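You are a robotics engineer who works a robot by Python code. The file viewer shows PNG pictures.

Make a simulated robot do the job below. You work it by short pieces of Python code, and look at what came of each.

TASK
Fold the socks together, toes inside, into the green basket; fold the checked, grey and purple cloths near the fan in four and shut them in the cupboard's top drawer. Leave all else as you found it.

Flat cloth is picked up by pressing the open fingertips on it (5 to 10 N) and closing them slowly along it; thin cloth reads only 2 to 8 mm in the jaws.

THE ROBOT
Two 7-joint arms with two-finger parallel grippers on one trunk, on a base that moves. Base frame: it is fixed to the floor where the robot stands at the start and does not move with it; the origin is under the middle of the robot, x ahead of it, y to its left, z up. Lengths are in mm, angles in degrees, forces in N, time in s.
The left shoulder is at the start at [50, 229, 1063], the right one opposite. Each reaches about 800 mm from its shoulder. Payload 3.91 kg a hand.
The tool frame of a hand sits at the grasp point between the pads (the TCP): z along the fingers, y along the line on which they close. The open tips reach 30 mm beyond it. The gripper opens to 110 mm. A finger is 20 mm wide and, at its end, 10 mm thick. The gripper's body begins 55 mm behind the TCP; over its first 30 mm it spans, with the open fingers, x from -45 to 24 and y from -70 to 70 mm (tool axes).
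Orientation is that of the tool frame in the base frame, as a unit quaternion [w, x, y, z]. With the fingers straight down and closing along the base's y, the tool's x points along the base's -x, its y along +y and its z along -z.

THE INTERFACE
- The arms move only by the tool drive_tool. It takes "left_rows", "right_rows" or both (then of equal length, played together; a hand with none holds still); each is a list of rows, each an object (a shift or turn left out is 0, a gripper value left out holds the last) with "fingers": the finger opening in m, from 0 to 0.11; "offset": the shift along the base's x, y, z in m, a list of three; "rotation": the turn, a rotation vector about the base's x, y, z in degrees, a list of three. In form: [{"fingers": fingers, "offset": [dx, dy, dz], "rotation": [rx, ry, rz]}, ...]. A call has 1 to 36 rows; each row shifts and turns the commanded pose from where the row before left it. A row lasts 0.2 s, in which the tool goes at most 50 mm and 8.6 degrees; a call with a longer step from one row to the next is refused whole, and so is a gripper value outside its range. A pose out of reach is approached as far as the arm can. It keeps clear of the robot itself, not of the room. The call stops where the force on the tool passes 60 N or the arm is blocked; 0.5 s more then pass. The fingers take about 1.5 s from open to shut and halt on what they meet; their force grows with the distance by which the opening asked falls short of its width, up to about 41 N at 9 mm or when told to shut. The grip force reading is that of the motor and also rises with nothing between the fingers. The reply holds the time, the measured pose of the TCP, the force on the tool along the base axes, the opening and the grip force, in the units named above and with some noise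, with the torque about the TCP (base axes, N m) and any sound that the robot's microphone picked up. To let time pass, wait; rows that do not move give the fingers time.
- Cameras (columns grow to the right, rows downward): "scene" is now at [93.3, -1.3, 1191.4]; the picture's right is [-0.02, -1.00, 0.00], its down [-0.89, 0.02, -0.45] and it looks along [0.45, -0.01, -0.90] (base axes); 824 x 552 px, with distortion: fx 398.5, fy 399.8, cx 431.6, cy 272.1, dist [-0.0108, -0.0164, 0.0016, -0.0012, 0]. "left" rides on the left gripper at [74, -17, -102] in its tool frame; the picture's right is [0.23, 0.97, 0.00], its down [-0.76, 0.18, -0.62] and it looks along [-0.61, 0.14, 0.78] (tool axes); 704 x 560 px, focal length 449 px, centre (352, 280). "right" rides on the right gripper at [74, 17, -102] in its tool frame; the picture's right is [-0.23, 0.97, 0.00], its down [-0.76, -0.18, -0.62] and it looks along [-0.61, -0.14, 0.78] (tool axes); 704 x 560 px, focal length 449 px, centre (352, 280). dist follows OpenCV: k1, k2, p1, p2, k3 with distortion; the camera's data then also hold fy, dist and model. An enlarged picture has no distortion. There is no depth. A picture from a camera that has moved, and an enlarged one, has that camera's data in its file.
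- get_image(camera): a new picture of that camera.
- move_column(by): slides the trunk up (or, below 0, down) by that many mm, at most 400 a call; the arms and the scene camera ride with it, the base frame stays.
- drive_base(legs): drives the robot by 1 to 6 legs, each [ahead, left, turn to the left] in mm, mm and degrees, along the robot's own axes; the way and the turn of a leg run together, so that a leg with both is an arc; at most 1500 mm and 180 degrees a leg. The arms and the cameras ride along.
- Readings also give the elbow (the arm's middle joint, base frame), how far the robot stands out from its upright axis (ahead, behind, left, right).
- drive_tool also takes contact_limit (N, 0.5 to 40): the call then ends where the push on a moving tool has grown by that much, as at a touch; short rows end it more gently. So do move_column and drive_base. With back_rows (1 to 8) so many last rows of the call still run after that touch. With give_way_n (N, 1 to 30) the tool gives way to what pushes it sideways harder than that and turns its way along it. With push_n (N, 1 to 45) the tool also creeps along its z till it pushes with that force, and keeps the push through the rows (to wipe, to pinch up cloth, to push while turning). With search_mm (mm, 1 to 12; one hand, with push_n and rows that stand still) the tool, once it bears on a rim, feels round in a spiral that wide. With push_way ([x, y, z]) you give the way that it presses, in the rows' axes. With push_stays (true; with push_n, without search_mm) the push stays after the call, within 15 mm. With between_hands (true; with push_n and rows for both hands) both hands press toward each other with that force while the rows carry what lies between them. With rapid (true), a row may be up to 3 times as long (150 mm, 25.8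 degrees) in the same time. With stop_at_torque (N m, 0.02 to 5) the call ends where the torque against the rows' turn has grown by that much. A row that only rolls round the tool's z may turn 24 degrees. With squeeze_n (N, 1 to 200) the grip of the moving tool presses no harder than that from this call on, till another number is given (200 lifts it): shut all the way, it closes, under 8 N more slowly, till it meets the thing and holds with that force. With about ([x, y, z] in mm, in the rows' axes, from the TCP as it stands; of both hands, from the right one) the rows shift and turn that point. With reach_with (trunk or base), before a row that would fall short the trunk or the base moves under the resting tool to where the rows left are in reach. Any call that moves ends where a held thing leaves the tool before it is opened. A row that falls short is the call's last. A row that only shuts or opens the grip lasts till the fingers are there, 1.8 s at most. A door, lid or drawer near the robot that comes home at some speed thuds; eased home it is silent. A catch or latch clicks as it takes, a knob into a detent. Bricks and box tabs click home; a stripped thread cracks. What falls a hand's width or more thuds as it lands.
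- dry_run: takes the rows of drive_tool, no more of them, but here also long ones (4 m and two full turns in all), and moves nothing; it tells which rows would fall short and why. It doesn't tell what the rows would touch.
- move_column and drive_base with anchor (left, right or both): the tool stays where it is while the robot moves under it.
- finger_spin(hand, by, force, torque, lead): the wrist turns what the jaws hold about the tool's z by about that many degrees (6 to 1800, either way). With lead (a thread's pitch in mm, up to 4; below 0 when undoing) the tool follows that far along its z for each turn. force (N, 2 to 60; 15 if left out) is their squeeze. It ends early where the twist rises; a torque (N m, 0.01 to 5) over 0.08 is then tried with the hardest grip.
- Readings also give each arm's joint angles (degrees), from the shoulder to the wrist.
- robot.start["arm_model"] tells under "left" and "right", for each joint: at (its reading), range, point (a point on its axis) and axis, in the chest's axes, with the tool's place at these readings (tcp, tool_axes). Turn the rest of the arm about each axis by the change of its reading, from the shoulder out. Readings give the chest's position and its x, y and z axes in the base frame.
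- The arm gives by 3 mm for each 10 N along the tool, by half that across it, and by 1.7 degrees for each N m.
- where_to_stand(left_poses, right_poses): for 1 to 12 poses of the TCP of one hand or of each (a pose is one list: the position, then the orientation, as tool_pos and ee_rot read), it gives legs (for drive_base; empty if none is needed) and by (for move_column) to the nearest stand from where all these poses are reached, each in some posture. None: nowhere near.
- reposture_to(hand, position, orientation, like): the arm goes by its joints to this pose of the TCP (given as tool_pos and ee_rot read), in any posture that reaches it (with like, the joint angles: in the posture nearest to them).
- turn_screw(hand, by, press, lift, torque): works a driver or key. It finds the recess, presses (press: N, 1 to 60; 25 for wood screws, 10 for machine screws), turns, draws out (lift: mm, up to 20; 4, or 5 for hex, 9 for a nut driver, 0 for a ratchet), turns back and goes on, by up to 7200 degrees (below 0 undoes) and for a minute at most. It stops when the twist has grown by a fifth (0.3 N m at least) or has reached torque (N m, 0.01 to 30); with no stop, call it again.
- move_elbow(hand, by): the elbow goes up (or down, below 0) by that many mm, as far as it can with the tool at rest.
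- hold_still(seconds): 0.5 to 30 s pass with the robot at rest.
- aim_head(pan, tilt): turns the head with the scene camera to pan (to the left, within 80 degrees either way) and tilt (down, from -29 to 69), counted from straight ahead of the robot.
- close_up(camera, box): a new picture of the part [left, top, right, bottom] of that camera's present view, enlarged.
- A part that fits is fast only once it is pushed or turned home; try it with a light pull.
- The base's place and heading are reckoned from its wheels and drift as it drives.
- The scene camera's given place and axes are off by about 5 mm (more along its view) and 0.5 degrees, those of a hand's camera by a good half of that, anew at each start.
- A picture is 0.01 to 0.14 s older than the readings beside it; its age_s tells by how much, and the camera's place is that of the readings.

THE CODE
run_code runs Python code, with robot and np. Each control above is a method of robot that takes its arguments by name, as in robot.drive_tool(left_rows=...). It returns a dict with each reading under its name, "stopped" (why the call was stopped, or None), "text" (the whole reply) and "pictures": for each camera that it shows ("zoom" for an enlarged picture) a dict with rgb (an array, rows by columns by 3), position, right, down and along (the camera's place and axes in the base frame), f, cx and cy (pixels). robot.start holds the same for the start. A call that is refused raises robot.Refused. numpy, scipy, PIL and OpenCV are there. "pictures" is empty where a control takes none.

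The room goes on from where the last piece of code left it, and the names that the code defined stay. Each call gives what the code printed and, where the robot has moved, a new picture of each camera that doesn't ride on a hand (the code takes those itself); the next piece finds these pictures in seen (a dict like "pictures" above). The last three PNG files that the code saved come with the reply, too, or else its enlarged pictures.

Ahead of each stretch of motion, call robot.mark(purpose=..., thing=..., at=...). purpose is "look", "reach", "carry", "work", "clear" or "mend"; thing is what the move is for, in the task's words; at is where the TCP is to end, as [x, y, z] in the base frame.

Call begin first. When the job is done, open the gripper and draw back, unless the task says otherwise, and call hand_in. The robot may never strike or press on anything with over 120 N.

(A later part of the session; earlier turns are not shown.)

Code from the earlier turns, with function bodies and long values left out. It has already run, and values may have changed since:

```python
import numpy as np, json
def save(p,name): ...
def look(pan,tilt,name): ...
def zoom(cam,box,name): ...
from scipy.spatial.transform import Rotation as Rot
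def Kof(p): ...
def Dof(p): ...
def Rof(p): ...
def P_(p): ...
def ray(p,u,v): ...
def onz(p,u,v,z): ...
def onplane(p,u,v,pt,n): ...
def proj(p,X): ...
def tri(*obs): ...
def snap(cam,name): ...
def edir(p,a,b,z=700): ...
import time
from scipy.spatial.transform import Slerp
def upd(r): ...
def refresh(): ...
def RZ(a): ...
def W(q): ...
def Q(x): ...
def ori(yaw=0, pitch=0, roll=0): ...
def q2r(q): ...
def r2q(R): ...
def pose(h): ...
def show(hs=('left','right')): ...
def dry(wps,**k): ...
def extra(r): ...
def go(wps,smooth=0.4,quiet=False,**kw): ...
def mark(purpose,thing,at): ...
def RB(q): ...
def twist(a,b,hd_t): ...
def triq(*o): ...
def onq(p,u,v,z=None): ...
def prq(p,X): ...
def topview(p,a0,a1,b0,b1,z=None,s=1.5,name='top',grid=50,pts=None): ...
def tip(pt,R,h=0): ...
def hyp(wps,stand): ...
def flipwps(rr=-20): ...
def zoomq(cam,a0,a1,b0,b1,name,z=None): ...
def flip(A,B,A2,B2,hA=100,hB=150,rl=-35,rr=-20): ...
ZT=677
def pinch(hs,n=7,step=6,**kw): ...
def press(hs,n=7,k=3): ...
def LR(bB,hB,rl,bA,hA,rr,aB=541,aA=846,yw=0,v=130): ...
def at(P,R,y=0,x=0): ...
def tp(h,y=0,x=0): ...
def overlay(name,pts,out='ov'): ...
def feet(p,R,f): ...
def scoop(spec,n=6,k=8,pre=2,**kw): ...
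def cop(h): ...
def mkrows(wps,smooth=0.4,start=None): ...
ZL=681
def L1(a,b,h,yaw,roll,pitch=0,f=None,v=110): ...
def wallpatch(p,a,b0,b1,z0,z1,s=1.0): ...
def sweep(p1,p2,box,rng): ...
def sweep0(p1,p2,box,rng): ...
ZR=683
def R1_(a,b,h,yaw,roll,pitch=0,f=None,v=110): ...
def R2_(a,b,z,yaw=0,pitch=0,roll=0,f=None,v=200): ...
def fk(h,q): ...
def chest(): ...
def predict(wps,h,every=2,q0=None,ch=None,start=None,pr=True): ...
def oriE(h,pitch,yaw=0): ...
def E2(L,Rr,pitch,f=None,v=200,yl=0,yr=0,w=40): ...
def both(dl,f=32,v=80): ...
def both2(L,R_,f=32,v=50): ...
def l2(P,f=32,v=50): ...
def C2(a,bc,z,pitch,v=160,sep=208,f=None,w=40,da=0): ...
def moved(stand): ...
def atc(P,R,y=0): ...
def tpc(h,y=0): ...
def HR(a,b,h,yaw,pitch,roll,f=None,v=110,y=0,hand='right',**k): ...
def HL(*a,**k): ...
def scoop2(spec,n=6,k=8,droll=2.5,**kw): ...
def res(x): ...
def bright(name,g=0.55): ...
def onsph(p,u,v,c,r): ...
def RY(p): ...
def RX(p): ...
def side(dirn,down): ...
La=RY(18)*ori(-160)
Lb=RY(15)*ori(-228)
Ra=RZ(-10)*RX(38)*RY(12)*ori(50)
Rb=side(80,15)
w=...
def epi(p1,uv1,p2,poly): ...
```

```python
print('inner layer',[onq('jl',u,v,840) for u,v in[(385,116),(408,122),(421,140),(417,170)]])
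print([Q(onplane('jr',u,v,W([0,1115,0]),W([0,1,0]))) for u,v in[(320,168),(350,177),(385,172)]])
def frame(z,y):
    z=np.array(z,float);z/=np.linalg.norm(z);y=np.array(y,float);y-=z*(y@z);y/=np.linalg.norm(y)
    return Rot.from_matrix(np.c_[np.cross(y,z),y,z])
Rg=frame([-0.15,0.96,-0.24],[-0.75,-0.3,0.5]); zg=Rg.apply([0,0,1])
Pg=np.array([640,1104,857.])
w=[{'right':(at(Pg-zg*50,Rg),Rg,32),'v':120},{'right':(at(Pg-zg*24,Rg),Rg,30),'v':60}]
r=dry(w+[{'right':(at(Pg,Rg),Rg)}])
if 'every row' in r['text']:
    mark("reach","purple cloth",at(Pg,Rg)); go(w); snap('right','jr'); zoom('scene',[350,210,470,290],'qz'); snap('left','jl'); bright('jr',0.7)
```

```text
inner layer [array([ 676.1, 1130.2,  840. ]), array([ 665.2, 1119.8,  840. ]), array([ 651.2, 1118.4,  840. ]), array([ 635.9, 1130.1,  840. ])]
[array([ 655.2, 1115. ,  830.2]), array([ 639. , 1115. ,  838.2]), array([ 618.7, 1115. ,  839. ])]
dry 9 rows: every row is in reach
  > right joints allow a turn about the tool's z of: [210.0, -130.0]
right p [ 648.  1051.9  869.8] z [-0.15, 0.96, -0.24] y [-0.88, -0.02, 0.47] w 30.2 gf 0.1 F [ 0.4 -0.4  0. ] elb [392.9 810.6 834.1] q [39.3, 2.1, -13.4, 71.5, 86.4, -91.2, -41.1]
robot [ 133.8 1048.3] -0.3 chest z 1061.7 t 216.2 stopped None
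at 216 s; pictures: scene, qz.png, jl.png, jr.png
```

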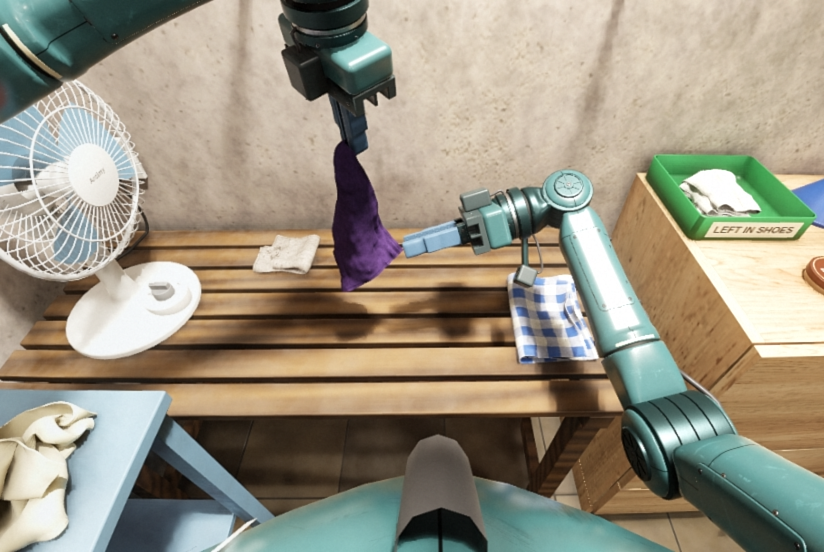

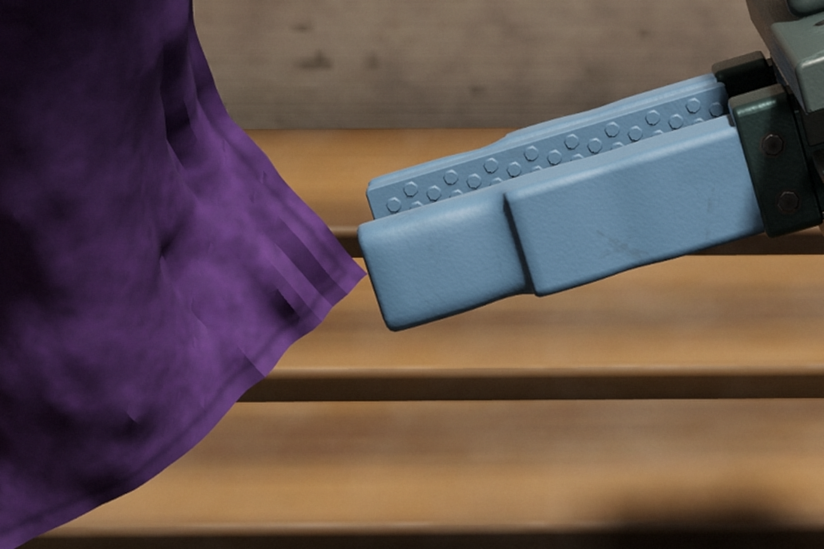

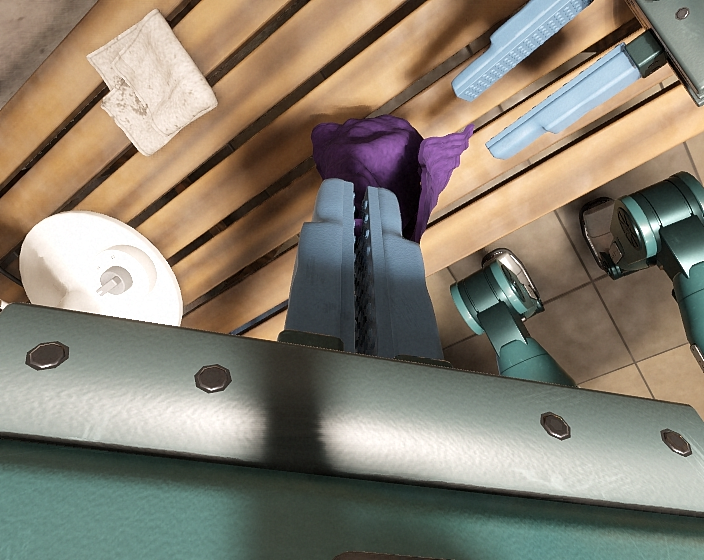

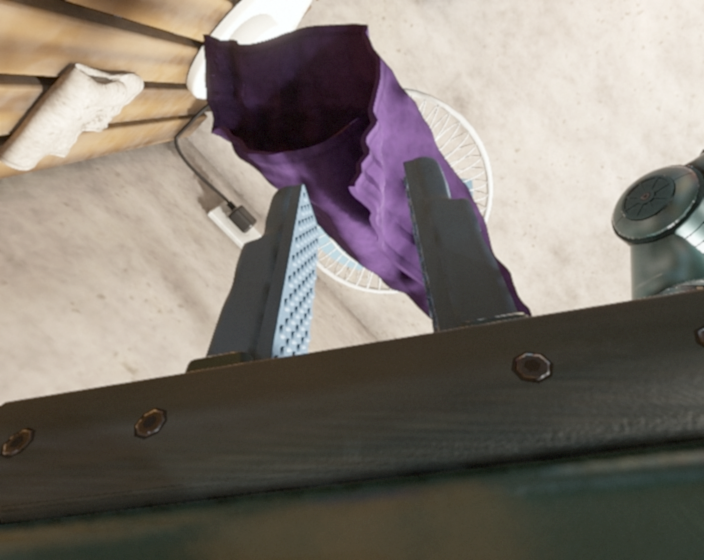

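```python
Pg=np.array([639,1106,858.])
go([{'right':(at(Pg,Rg),Rg,28),'v':60},{'right':(None,None,0),'T':0.7},{'right':(None,None,0),'T':0.3}],smooth=0.2)
snap('right','jr'); zoom('scene',[330,190,450,300],'qz'); bright('jr',0.7); bright('qz')
```

```text
> right joints allow a turn about the tool's z of: [210.0, -130.0]
right p [ 643.6 1077.5  865.2] z [-0.15, 0.96, -0.24] y [-0.88, -0.02, 0.47] w 2.0 gf 41.1 F [ 0.4 -0.2  0.3] elb [390.3 823.4 832.2] q [38.8, -0.2, -15.1, 71.3, 84.8, -88.9, -41.1]
robot [ 133.8 1048.3] -0.3 chest z 1061.7 t 218.8 stopped None
at 219 s; pictures: scene, jr.png, qz.png
```

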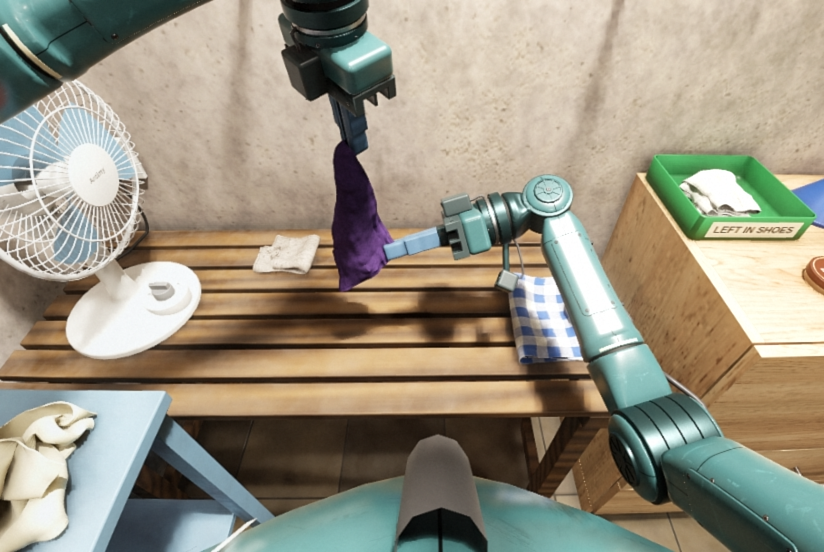

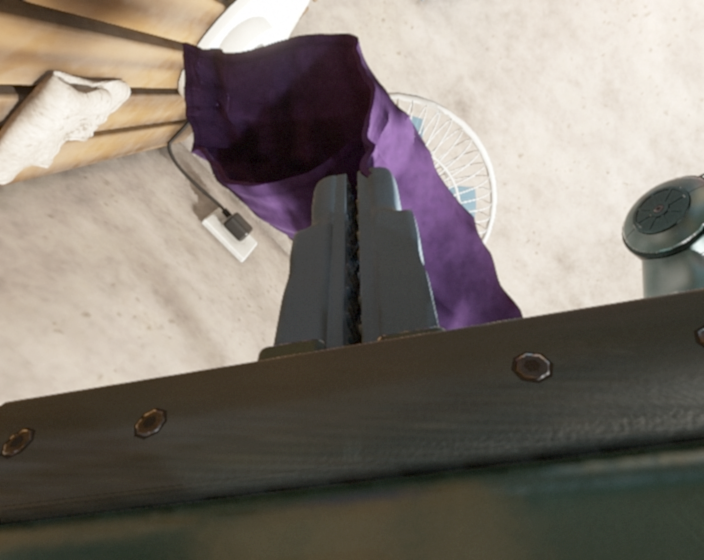

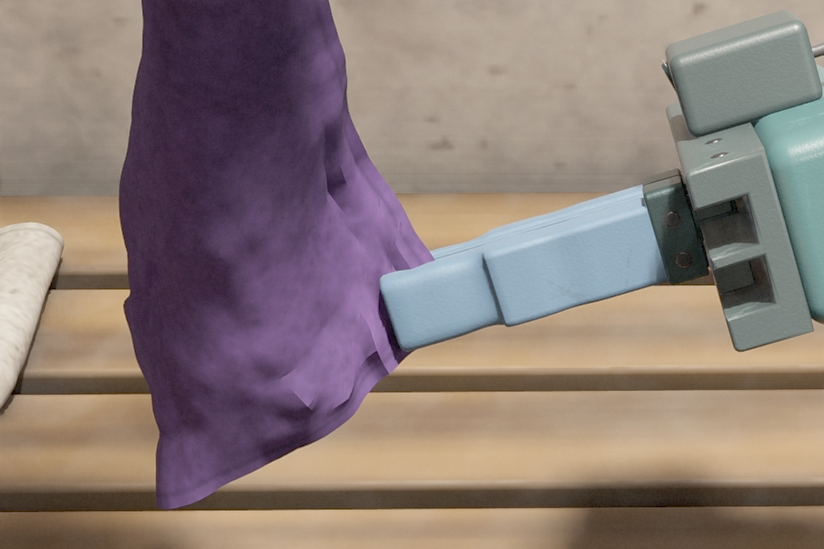

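```python
def slerp(A,B,t): return Slerp([0,1],Rot.concatenate([A,B]))(t)
Rf=RY(35)*RX(18)*ori(90)
w=[]
for t in(0.25,0.5,0.75,1.0):
    L=RY(15+20*t)*RX(-25*t)*ori(-228+138*t); Rr_=slerp(Rg,Rf,t)
    mid=np.array([652,1120,928.])*(1-t)+np.array([630,1065,915.])*t; ang=np.radians(78*(1-t)); d=np.array([26*(1-t),147*np.cos(ang),147*np.sin(ang)]); d*=(147+3*t)/np.linalg.norm(d)
    w.append({'left':(at(mid+d/2,L),L),'right':(at(mid-d/2,Rr_),Rr_),'w':38})
r=dry(w); predict(w,'right',5); predict(w,'left',5)
if 'every row' in r['text']:
    mark("work","purple cloth",w[-1]['left'][0]); go(w,smooth=0.6); time.sleep(1.5)
    snap('left','jl'); snap('right','jr'); zoom('scene',[310,170,530,370],'qz'); bright('jr',0.7); bright('jl',0.7); bright('qz',0.7)
```

```text
dry 21 rows: every row is in reach
r 0 tcp [ 643. 1076.  866.] elb [391. 822. 832.] wr [671. 894. 914.] q [ 39.   0. -15.  72.  84. -89. -41.] err 0
r 5 tcp [ 638. 1041.  878.] elb [393. 785. 837.] wr [644. 878. 974.] q [ 40.   7. -20.  86.  75. -91. -39.] err 0
r 10 tcp [ 630. 1012.  897.] elb [398. 752. 849.] wr [ 602.  879. 1030.] q [ 42.  14. -25.  99.  65. -93. -38.] err 0
r 15 tcp [621. 991. 920.] elb [407. 728. 869.] wr [ 552.  898. 1070.] q [ 46.  19. -32. 111.  52. -97. -37.] err 0
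r 20 tcp [614. 981. 938.] elb [417. 717. 887.] wr [ 510.  922. 1086.] q [  51.   21.  -39.  119.   41. -101.  -37.] err 0
l 0 tcp [ 656. 1136. 1026.] elb [ 468. 1388. 1120.] wr [ 606. 1136. 1210.] q [ 101.   25.  -78.   87.   85. -100. -164.] err 0
l 5 tcp [ 646. 1148. 1014.] elb [ 454. 1426. 1099.] wr [ 581. 1170. 1192.] q [  97.   33.  -75.   98.   83.  -93. -129.] err 0
l 10 tcp [ 634. 1156.  992.] elb [ 435. 1460. 1069.] wr [ 556. 1200. 1160.] q [ 90.  40. -72. 108.  78. -85. -92.] err 0
l 15 tcp [ 623. 1158.  963.] elb [ 413. 1485. 1034.] wr [ 533. 1222. 1118.] q [ 81.  46. -69. 116.  71. -76. -56.] err 0
l 20 tcp [ 614. 1153.  937.] elb [ 394. 1498. 1004.] wr [ 516. 1233. 1078.] q [ 72.  49. -66. 121.  64. -68. -27.] err 0
  > left joints allow a turn about the tool's z of: [150.0, -240.0]
  > right joints allow a turn about the tool's z of: [240.0, -160.0]
left p [ 614.4 1152.8  937.4] z [0.52, -0.42, -0.74] y [0.82, -0.0, 0.57] w 3.2 gf 41.0 F [ 0.6  0.2 -0.3] elb [ 394.8 1499.1 1008.9] q [73.9, 49.3, -67.9, 121.0, 64.2, -67.5, -26.6]
right p [613.8 980.4 938.7] z [0.55, 0.31, -0.78] y [-0.82, 0.0, -0.57] w 2.0 gf 41.6 F [0.6 0.1 0.2] elb [417.8 714.5 888.9] q [50.8, 21.7, -39.2, 118.7, 41.5, -100.3, -36.5]
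robot [ 133.8 1048.3] -0.3 chest z 1061.8 t 223.6 stopped None
at 224 s; pictures: scene, jr.png, jl.png, qz.png
```

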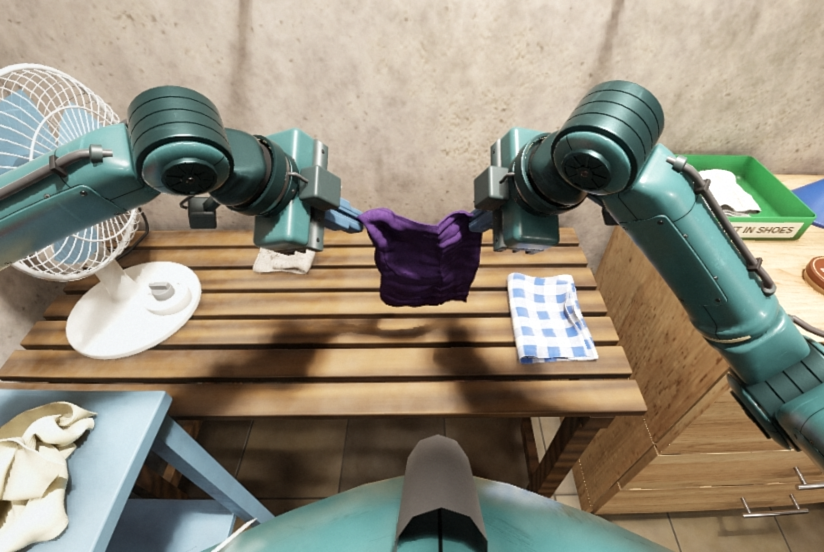

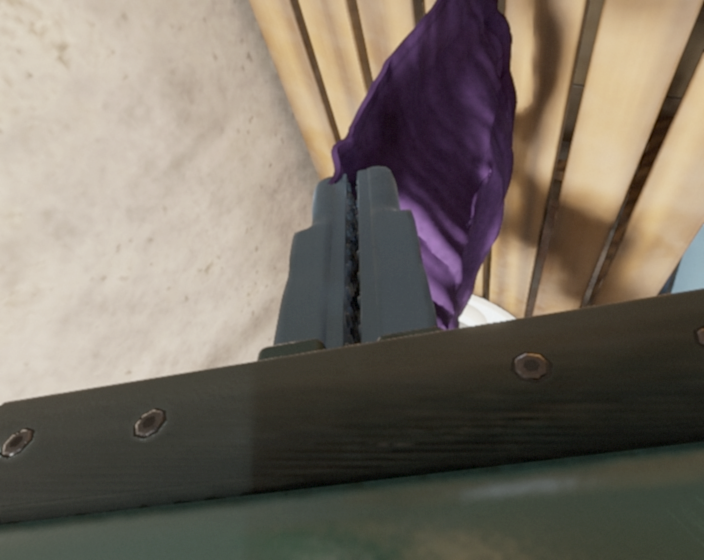

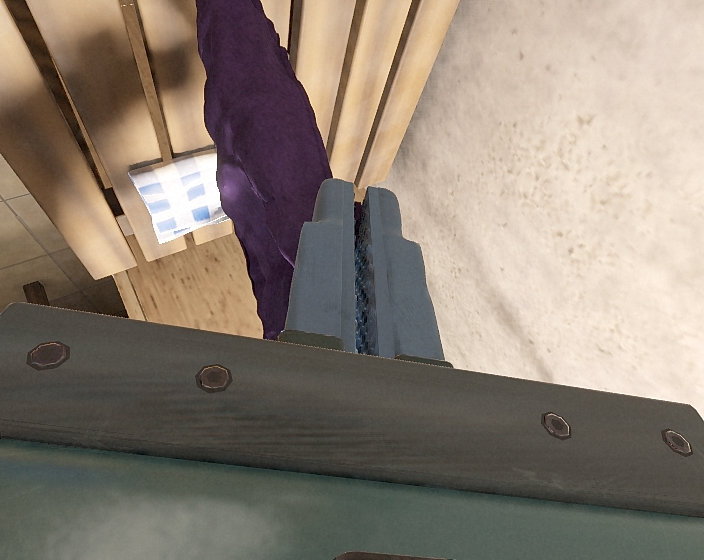

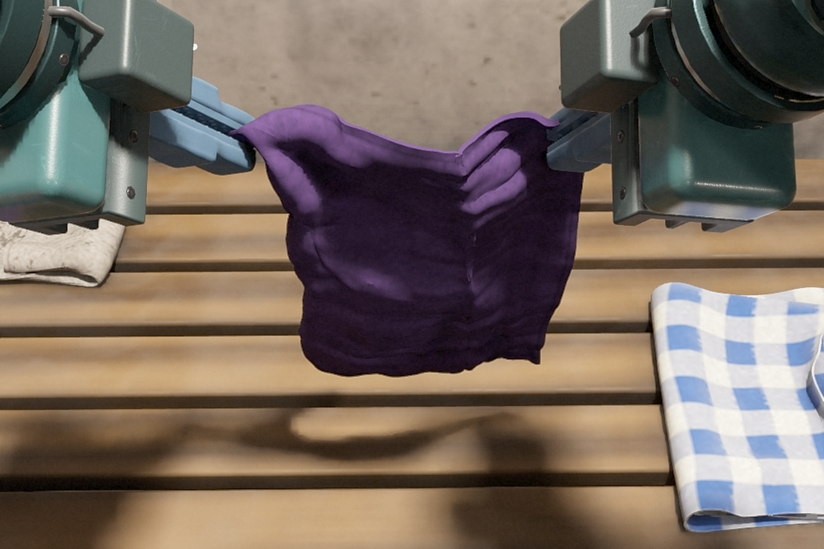

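```python
def P2H(L,R_,pitch,rl=0,rr=18,v=100,f=None,yl=0,**k):
    A=RZ(yl)*RY(pitch)*RX(rl)*ori(-90);B=RY(pitch)*RX(rr)*ori(90)
    return {'left':(at(L,A),A,f),'right':(at(R_,B),B,f),'v':v,**k}
w=[P2H([615,1180,900],[615,1018,900],35,rl=12,rr=20)]
r=dry(w)
if 'every row' in r['text']:
    go(w,smooth=0.6); time.sleep(1.5)
    snap('left','jl'); snap('right','jr'); zoom('scene',[290,190,500,385],'qz'); bright('jr',0.7); bright('jl',0.7); bright('qz',0.7)
```

```text
dry 7 rows: every row is in reach
  > left joints allow a turn about the tool's z of: [180.0, -190.0]
  > right joints allow a turn about the tool's z of: [140.0, -210.0]
left p [ 597.7 1173.1  924.8] z [0.56, 0.21, -0.8] y [0.82, -0.0, 0.58] w 3.2 gf 41.1 F [ 0.5 -0.2 -0.4] elb [ 452.6 1430.2 1042.1] q [85.7, 33.5, -82.1, 120.1, 53.1, -105.3, -6.9]
right p [ 597.8 1008.7  922.3] z [0.54, 0.33, -0.77] y [-0.82, 0.0, -0.58] w 2.0 gf 41.1 F [ 0.3 -0.1  0.3] elb [414.  732.1 873.2] q [48.3, 18.5, -42.0, 120.4, 37.4, -99.9, -34.3]
robot [ 133.8 1048.3] -0.3 chest z 1059.8 t 226.4 stopped None
at 227 s; pictures: scene, jr.png, jl.png, qz.png
```

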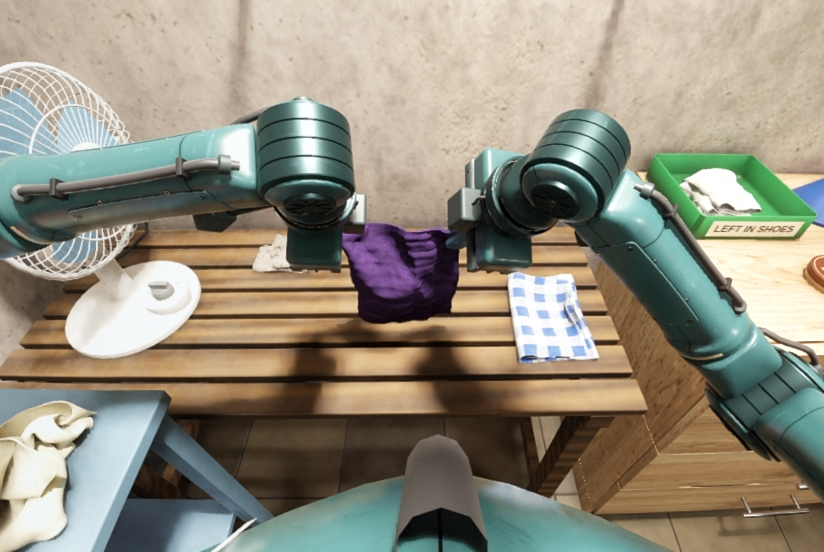

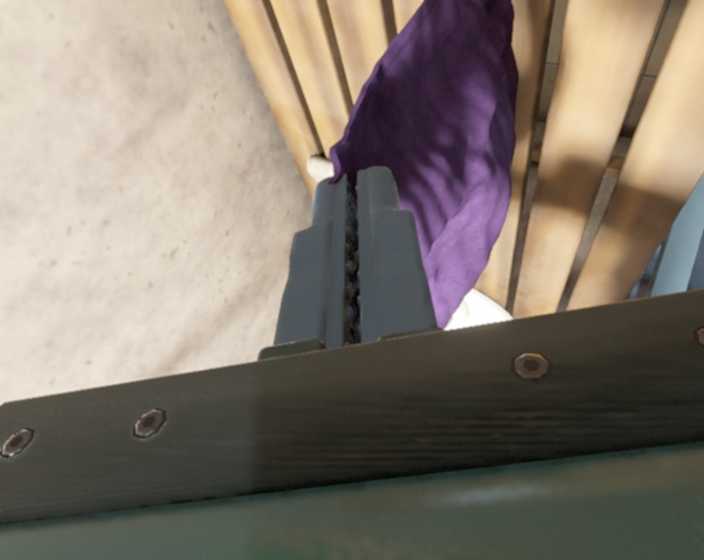

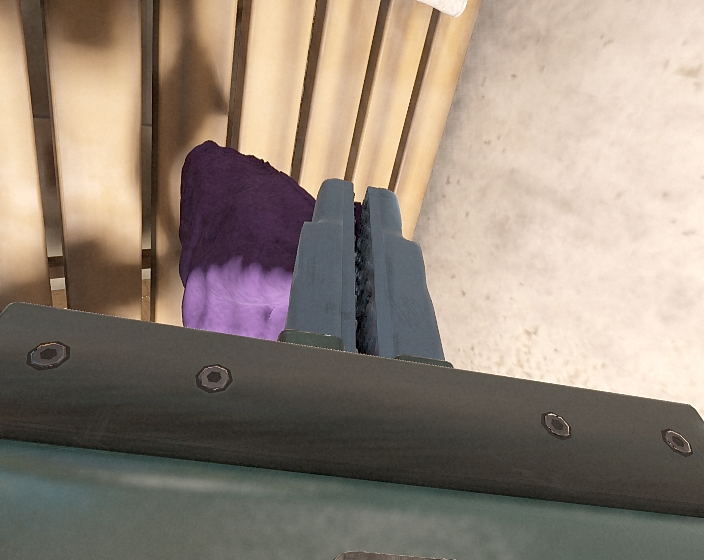

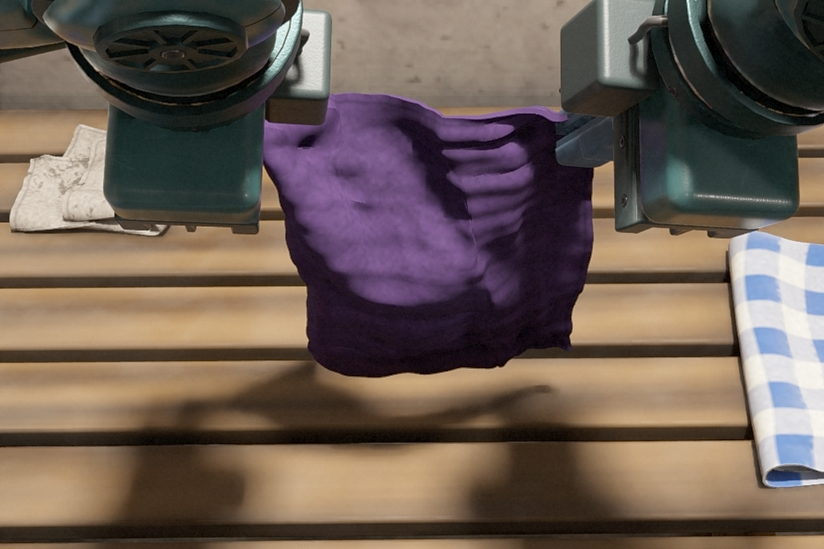

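```python
print(epi('jl',(208,141),'qz',[(308,340),(315,358),(335,372),(380,377)]))
for z in(715,730): print(z,[onq('jl',u,v,z) for u,v in[(208,141),(240,153),(268,163),(312,195)]],[onq('qz',u,v,z) for u,v in[(335,372),(400,374),(500,365),(570,347)]])
```

```text
(array([ 636.4, 1157.6,  726.8]), 0.1, array([313. , 352.9]))
715 [array([ 641.4, 1154.9,  715. ]), array([ 665.2, 1148.4,  715. ]), array([ 688.4, 1142.4,  715. ]), array([ 733.6, 1117.7,  715. ])] [array([ 632.3, 1146.4,  715. ]), array([ 630.8, 1110.1,  715. ]), array([ 637. , 1054.7,  715. ]), array([ 649.7, 1015.1,  715. ])]
730 [array([ 635. , 1158.4,  730. ]), array([ 657.6, 1152.3,  730. ]), array([ 679.7, 1146.6,  730. ]), array([ 722.5, 1123.2,  730. ])] [array([ 620.7, 1143.4,  730. ]), array([ 619.2, 1108.2,  730. ]), array([ 625.2, 1054.5,  730. ]), array([ 637.6, 1016. ,  730. ])]
at 227 s; pictures: none, as the robot has not moved
```

```python
def PC(a,bc,z,pitch=38,sep=163,v=90,**k): return P2H([a,bc+sep/2,z],[a,bc-sep/2,z],pitch,rl=k.pop('rl',10),rr=k.pop('rr',18),v=v,**k)
w=[PC(596,1118,866),PC(603,1080,842),PC(640,1056,815),PC(668,1052,790)]
r=dry(w)
if 'every row' in r['text']:
    mark("work","purple cloth",w[-1]['left'][0]); go(w)
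    snap('left','jl'); snap('right','jr'); zoomq('scene',540,760,920,1190,'qz'); bright('jr',0.7); bright('jl',0.7); bright('qz',0.7)
```

```text
dry 13 rows: every row is in reach
  > left joints allow a turn about the tool's z of: [200.0, -240.0]
  > right joints allow a turn about the tool's z of: [130.0, -210.0]
left p [ 650.5 1129.1  812.5] z [0.6, 0.17, -0.78] y [0.79, 0.0, 0.61] w 3.2 gf 41.3 F [0.1 0.1 0.2] elb [ 463.6 1387.6  987. ] q [75.1, 24.8, -91.4, 103.8, 36.3, -90.4, -5.3]
right p [650.9 960.6 812.5] z [0.59, 0.31, -0.75] y [-0.78, -0.0, -0.62] w 2.0 gf 41.2 F [0.2 0.  0.1] elb [362.  682.6 847.9] q [37.5, 28.4, -45.0, 110.1, 31.6, -75.2, -43.6]
robot [ 133.8 1048.3] -0.3 chest z 1061.1 t 230.4 stopped None
at 232 s; pictures: scene, jr.png, jl.png, qz.png
```

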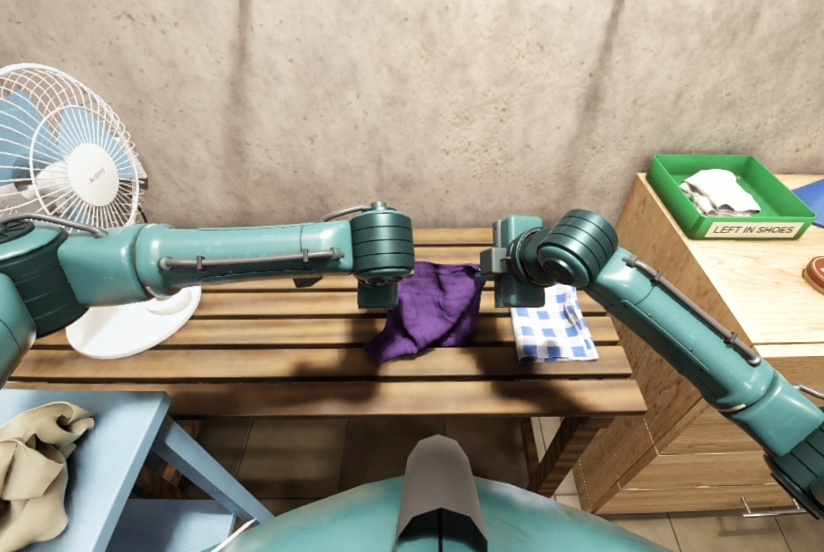

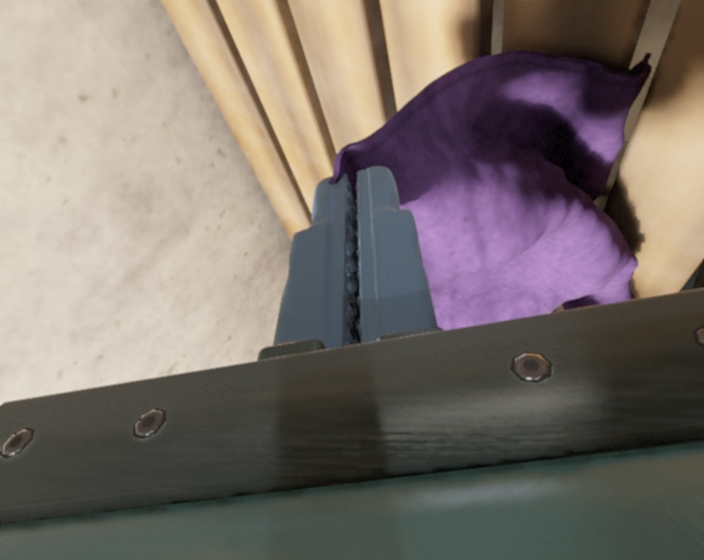

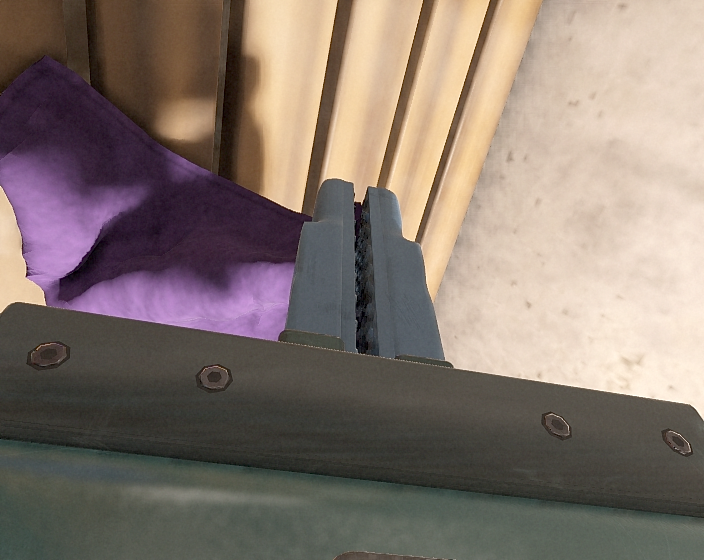

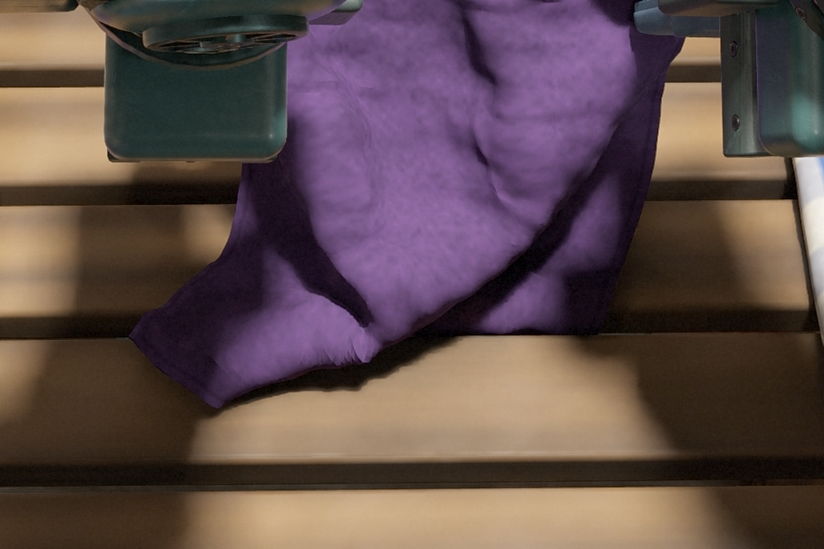

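```python
w=[PC(730,1062,762,sep=165),PC(808,1066,728,sep=166,rl=4)]
r=dry(w)
if 'every row' in r['text']:
    go(w)
    snap('left','jl'); snap('right','jr'); zoomq('scene',570,830,930,1200,'qz'); bright('jr',0.7); bright('jl',0.7); bright('qz',0.7)
```

```text
dry 11 rows: every row is in reach
  > left joints allow a turn about the tool's z of: [170.0, -250.0]
  > right joints allow a turn about the tool's z of: [200.0, -130.0]
left p [ 789.2 1146.4  751.8] z [0.61, 0.07, -0.79] y [0.79, -0.0, 0.62] w 3.2 gf 41.3 F [ 0.   0.  -0.2] elb [ 470.8 1347.2  966.9] q [71.7, 17.0, -89.7, 65.8, 39.4, -60.5, -24.9]
right p [790.2 974.1 751. ] z [0.58, 0.32, -0.75] y [-0.79, -0.0, -0.61] w 2.0 gf 41.3 F [0.3 0.1 0.2] elb [422.9 759.6 875. ] q [49.7, 13.5, -47.3, 65.6, 37.7, -55.2, -61.7]
robot [ 133.8 1048.3] -0.3 chest z 1061.6 t 238.9 stopped None
at 239 s; pictures: scene, jr.png, jl.png, qz.png
```

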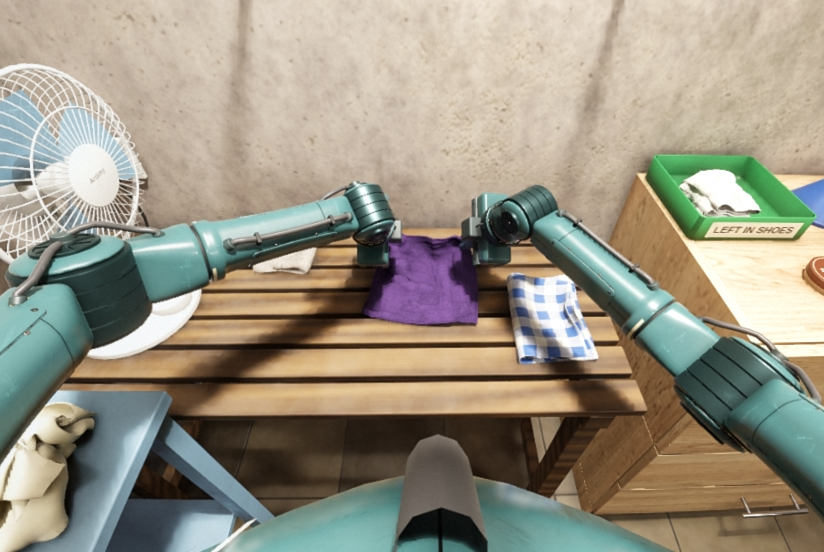

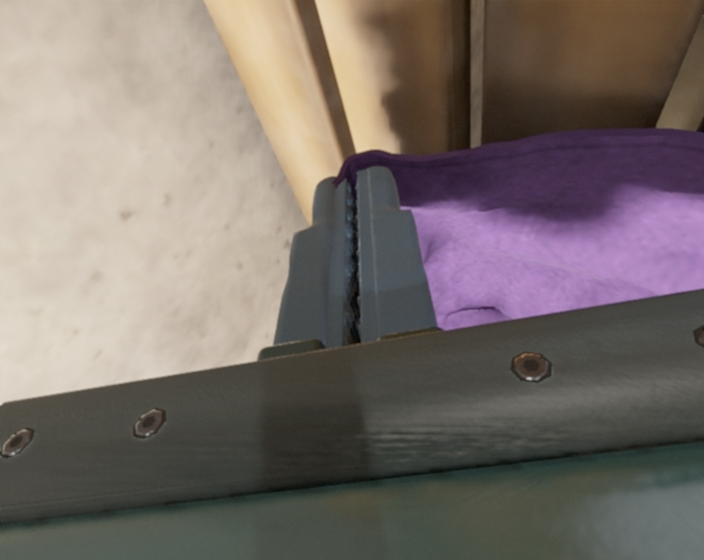

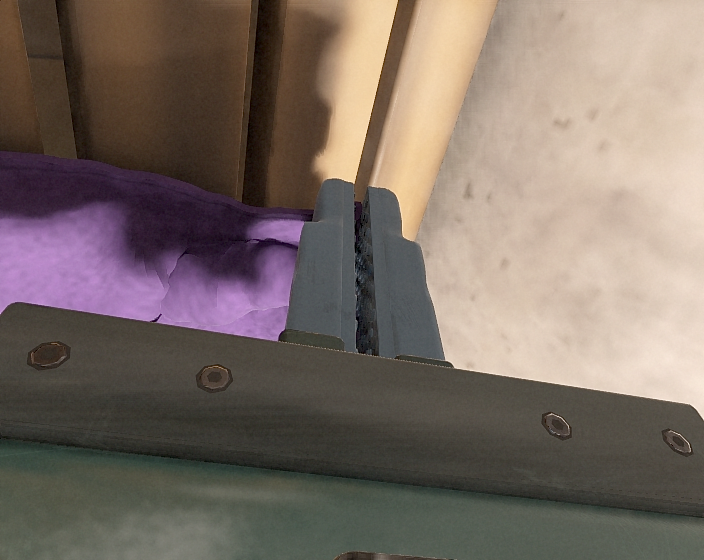

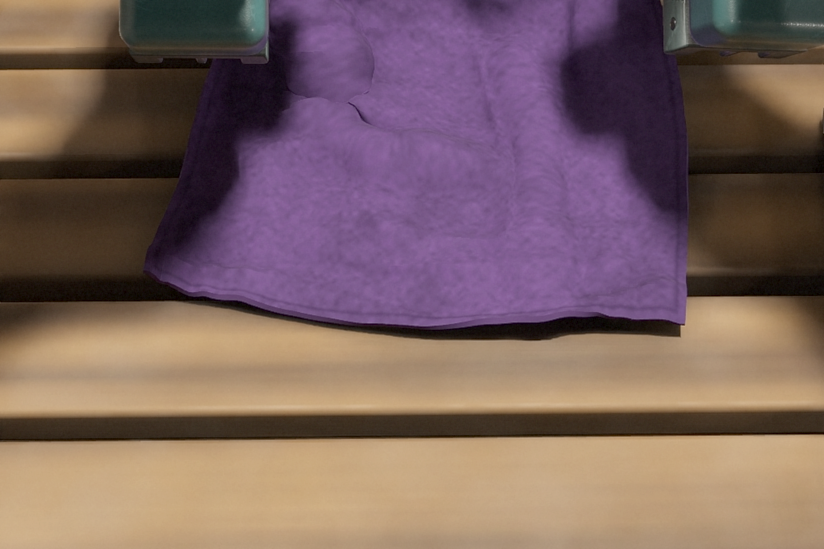

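```python
print(onq('qz',145,271,ZT+4),onq('qz',686,323,ZT+6),onq('qz',420,328,ZT+6))
print('left side',[onq('jl',u,v,ZL+4) for u,v in[(0,152),(100,162),(200,188)]],'right side',[onq('jr',u,v,ZR+4) for u,v in[(700,131),(600,130),(480,148)]])
print(tp('left'),tp('right'))
zoom('scene',[360,205,500,298],'qz2'); bright('qz2',0.7); zoom('left',[290,140,430,260],'jlz'); bright('jlz',0.6)
```

```text
[ 681.7 1165.6  681. ] [655.5 969.  683. ] [ 653.6 1064.   683. ]
left side [array([ 718.2, 1154.2,  685. ]), array([ 741.6, 1150.2,  685. ]), array([ 773.1, 1138.8,  685. ])] right side [array([723.8, 961. , 687. ]), array([745.5, 966.6, 687. ]), array([780.4, 983.9, 687. ])]
[ 807.6 1148.4  728.2] [807.6 983.6 728.5]
at 239 s; pictures: qz2.png, jlz.png
```

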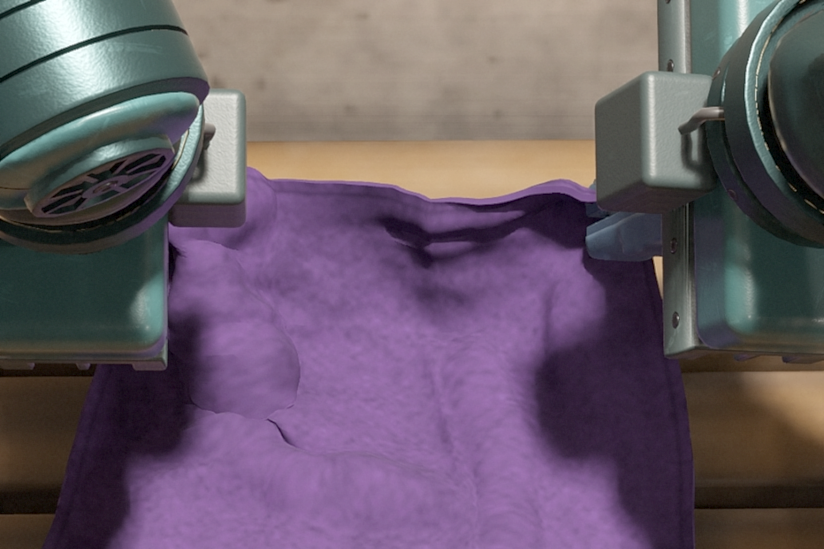

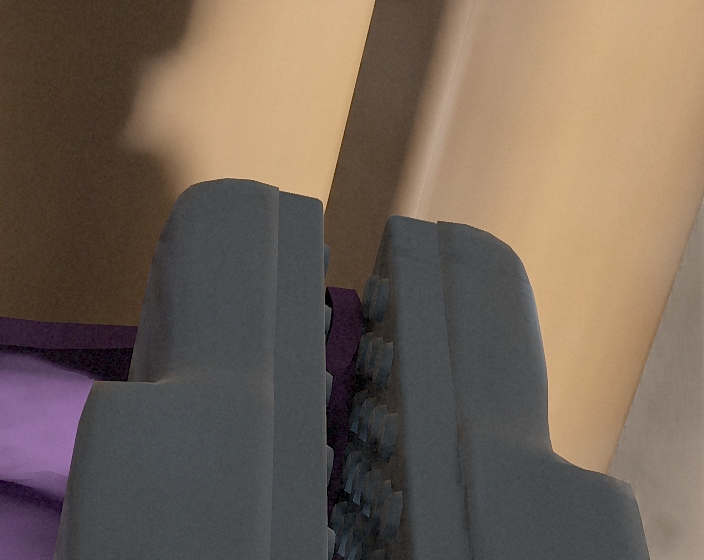

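```python
w=[P2H([795,1149,756],[790,983,758],40,rl=4,rr=17,v=80),P2H([758,1150,758],[745,983,762],43,rl=3,rr=15,v=80),P2H([722,1151,738],[700,982,738],45,rl=2,rr=12,v=80),P2H([700,1152,ZL+20],[673,982,ZR+18],46,rl=0,rr=10,v=60)]
r=dry(w)
if 'every row' in r['text']:
    mark("work","purple cloth",w[-1]['left'][0]); go(w)
    snap('left','jl'); snap('right','jr'); zoomq('scene',610,820,930,1200,'qz'); bright('jr',0.7); bright('jl',0.7); bright('qz',0.7)
```

```text
dry 15 rows: every row is in reach
  > left joints allow a turn about the tool's z of: [210.0, -240.0]
  > right joints allow a turn about the tool's z of: [90.0, -220.0]
left p [ 678.4 1152.5  721.6] z [0.72, 0.0, -0.7] y [0.7, -0.0, 0.72] w 3.2 gf 40.6 F [-0.   0.1 -0.1] elb [ 431.8 1417.8  940.8] q [64.4, 31.0, -95.8, 97.4, 16.9, -66.2, -1.8]
right p [651.6 976.9 720.7] z [0.71, 0.18, -0.69] y [-0.7, -0.0, -0.72] w 2.0 gf 41.4 F [0.4 0.1 0.1] elb [332.3 709.2 813.1] q [28.9, 23.4, -53.0, 101.9, 5.9, -64.8, -36.0]
robot [ 133.8 1048.3] -0.3 chest z 1061.6 t 242.7 stopped None
at 243 s; pictures: scene, jr.png, jl.png, qz.png
```

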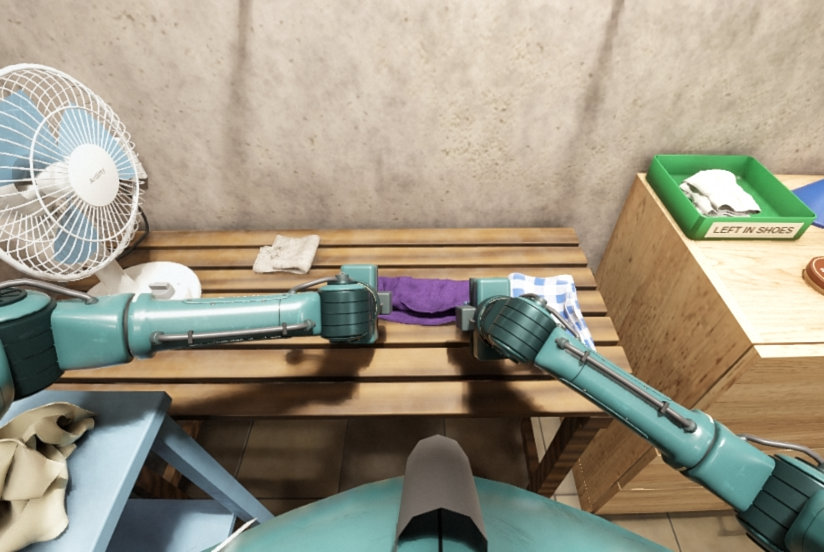

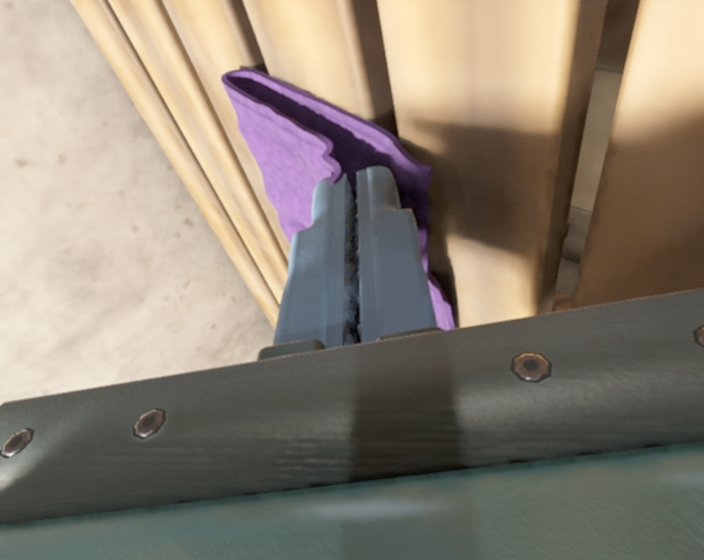

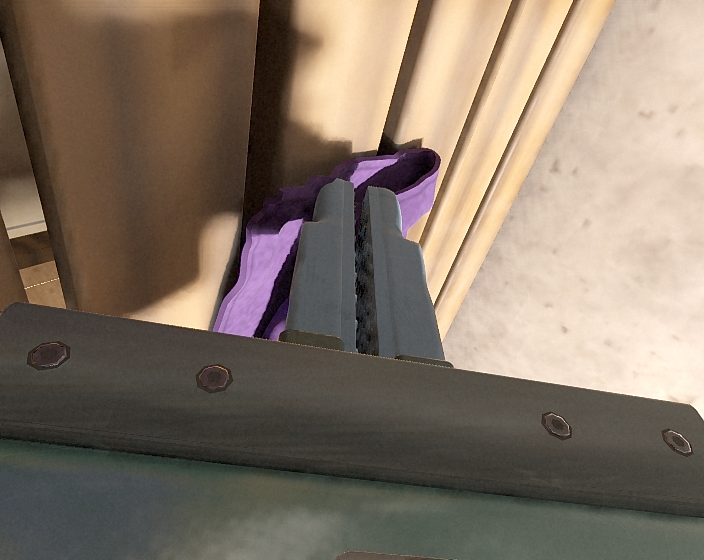

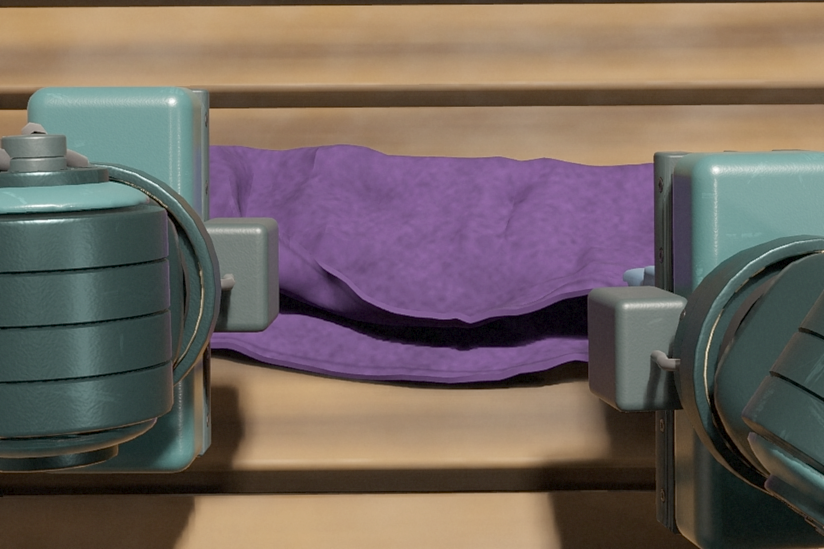

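```python
print('R lower corner',onq('jr',432,166,ZR+3),'fold',onq('jr',224,76,ZR+8),'L lower',onq('jl',247,216,ZL+1),onq('jl',282,190,ZL+2),onq('jl',214,330,ZL+3),'fold',onq('jl',438,155,ZL+8))
print('top mid',onq('qz',460,322,698),onq('qz',460,322,705),'low mid',onq('qz',460,383,ZT+5)); print(tp('left'),tp('right'))
```

```text
R lower corner [647.3 965.6 686. ] fold [739.4 951.2 691. ] L lower [ 670.7 1146.9  682. ] [ 683.  1154.2  683. ] [ 659.6 1102.4  684. ] fold [ 765.8 1157.2  689. ]
top mid [ 666.3 1049.7  698. ] [ 660.6 1049.6  705. ] low mid [ 652.5 1049.7  682. ]
[ 700.  1152.5  700.7] [672.8 982.1 700.1]
at 243 s; pictures: none, as the robot has not moved
```

```python
zoom('left',[200,120,460,330],'jlz'); bright('jlz',0.55)
```

```text
at 243 s; pictures: jlz.png
```

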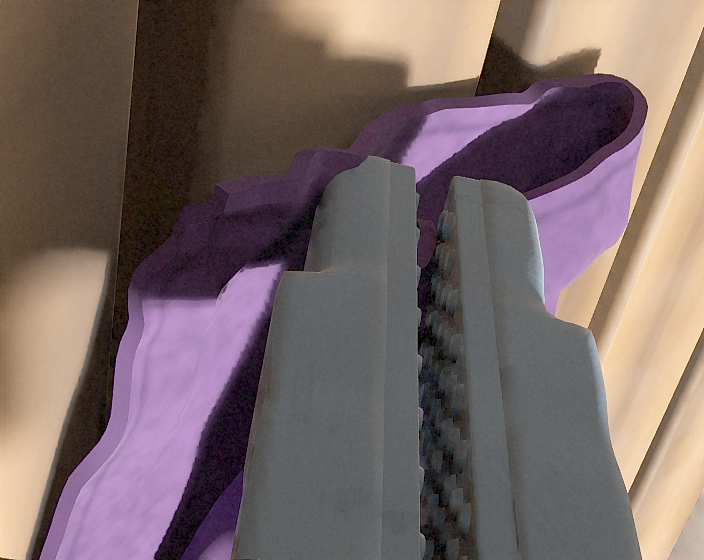

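```python
mark("clear","purple cloth",[600,1200,800])
w=[P2H([694,1152,ZL+17],[664,980,ZR+15],46,rl=0,rr=10,v=40),P2H([696,1152,ZL+22],[666,979,ZR+20],46,rl=0,rr=10,v=40,f=16,T=0.5),P2H([660,1162,ZL+26],[630,974,ZR+25],45,rl=0,rr=10,v=80,f=20),
   {'left':([610,1230,800],RY(25)*ori(-55),50),'right':([600,900,820],RY(30)*ori(55),52),'v':180}]
r=dry(w); go(w)
zoomq('scene',610,820,930,1200,'qz'); topview('qz',610,820,930,1200,z=ZT+6,s=3.2,name='top2',grid=20); bright('qz',0.7)
```

```text
dry 14 rows: every row is in reach
  > left joints allow a turn about the tool's z of: [210.0, -220.0]
  > right joints allow a turn about the tool's z of: [90.0, -220.0]
left p [ 609.8 1230.1  800.1] z [0.43, -0.0, -0.9] y [0.74, 0.57, 0.35] w 48.8 gf 0.1 F [ 0.1  0.2 -0.1] elb [ 387.2 1495.4  979. ] q [67.0, 48.7, -79.9, 115.3, 50.2, -79.5, 12.6]
right p [600.3 899.6 820.9] z [0.5, -0.01, -0.87] y [-0.71, 0.58, -0.41] w 53.0 gf 0.0 F [0.5 0.2 0.2] elb [339.8 715.9 814.9] q [29.6, 21.1, -33.3, 119.3, 17.7, -106.4, -14.8]
robot [ 133.8 1048.3] -0.3 chest z 1061.4 t 246.1 stopped None
at 246 s; pictures: scene, top2.png, qz.png
```

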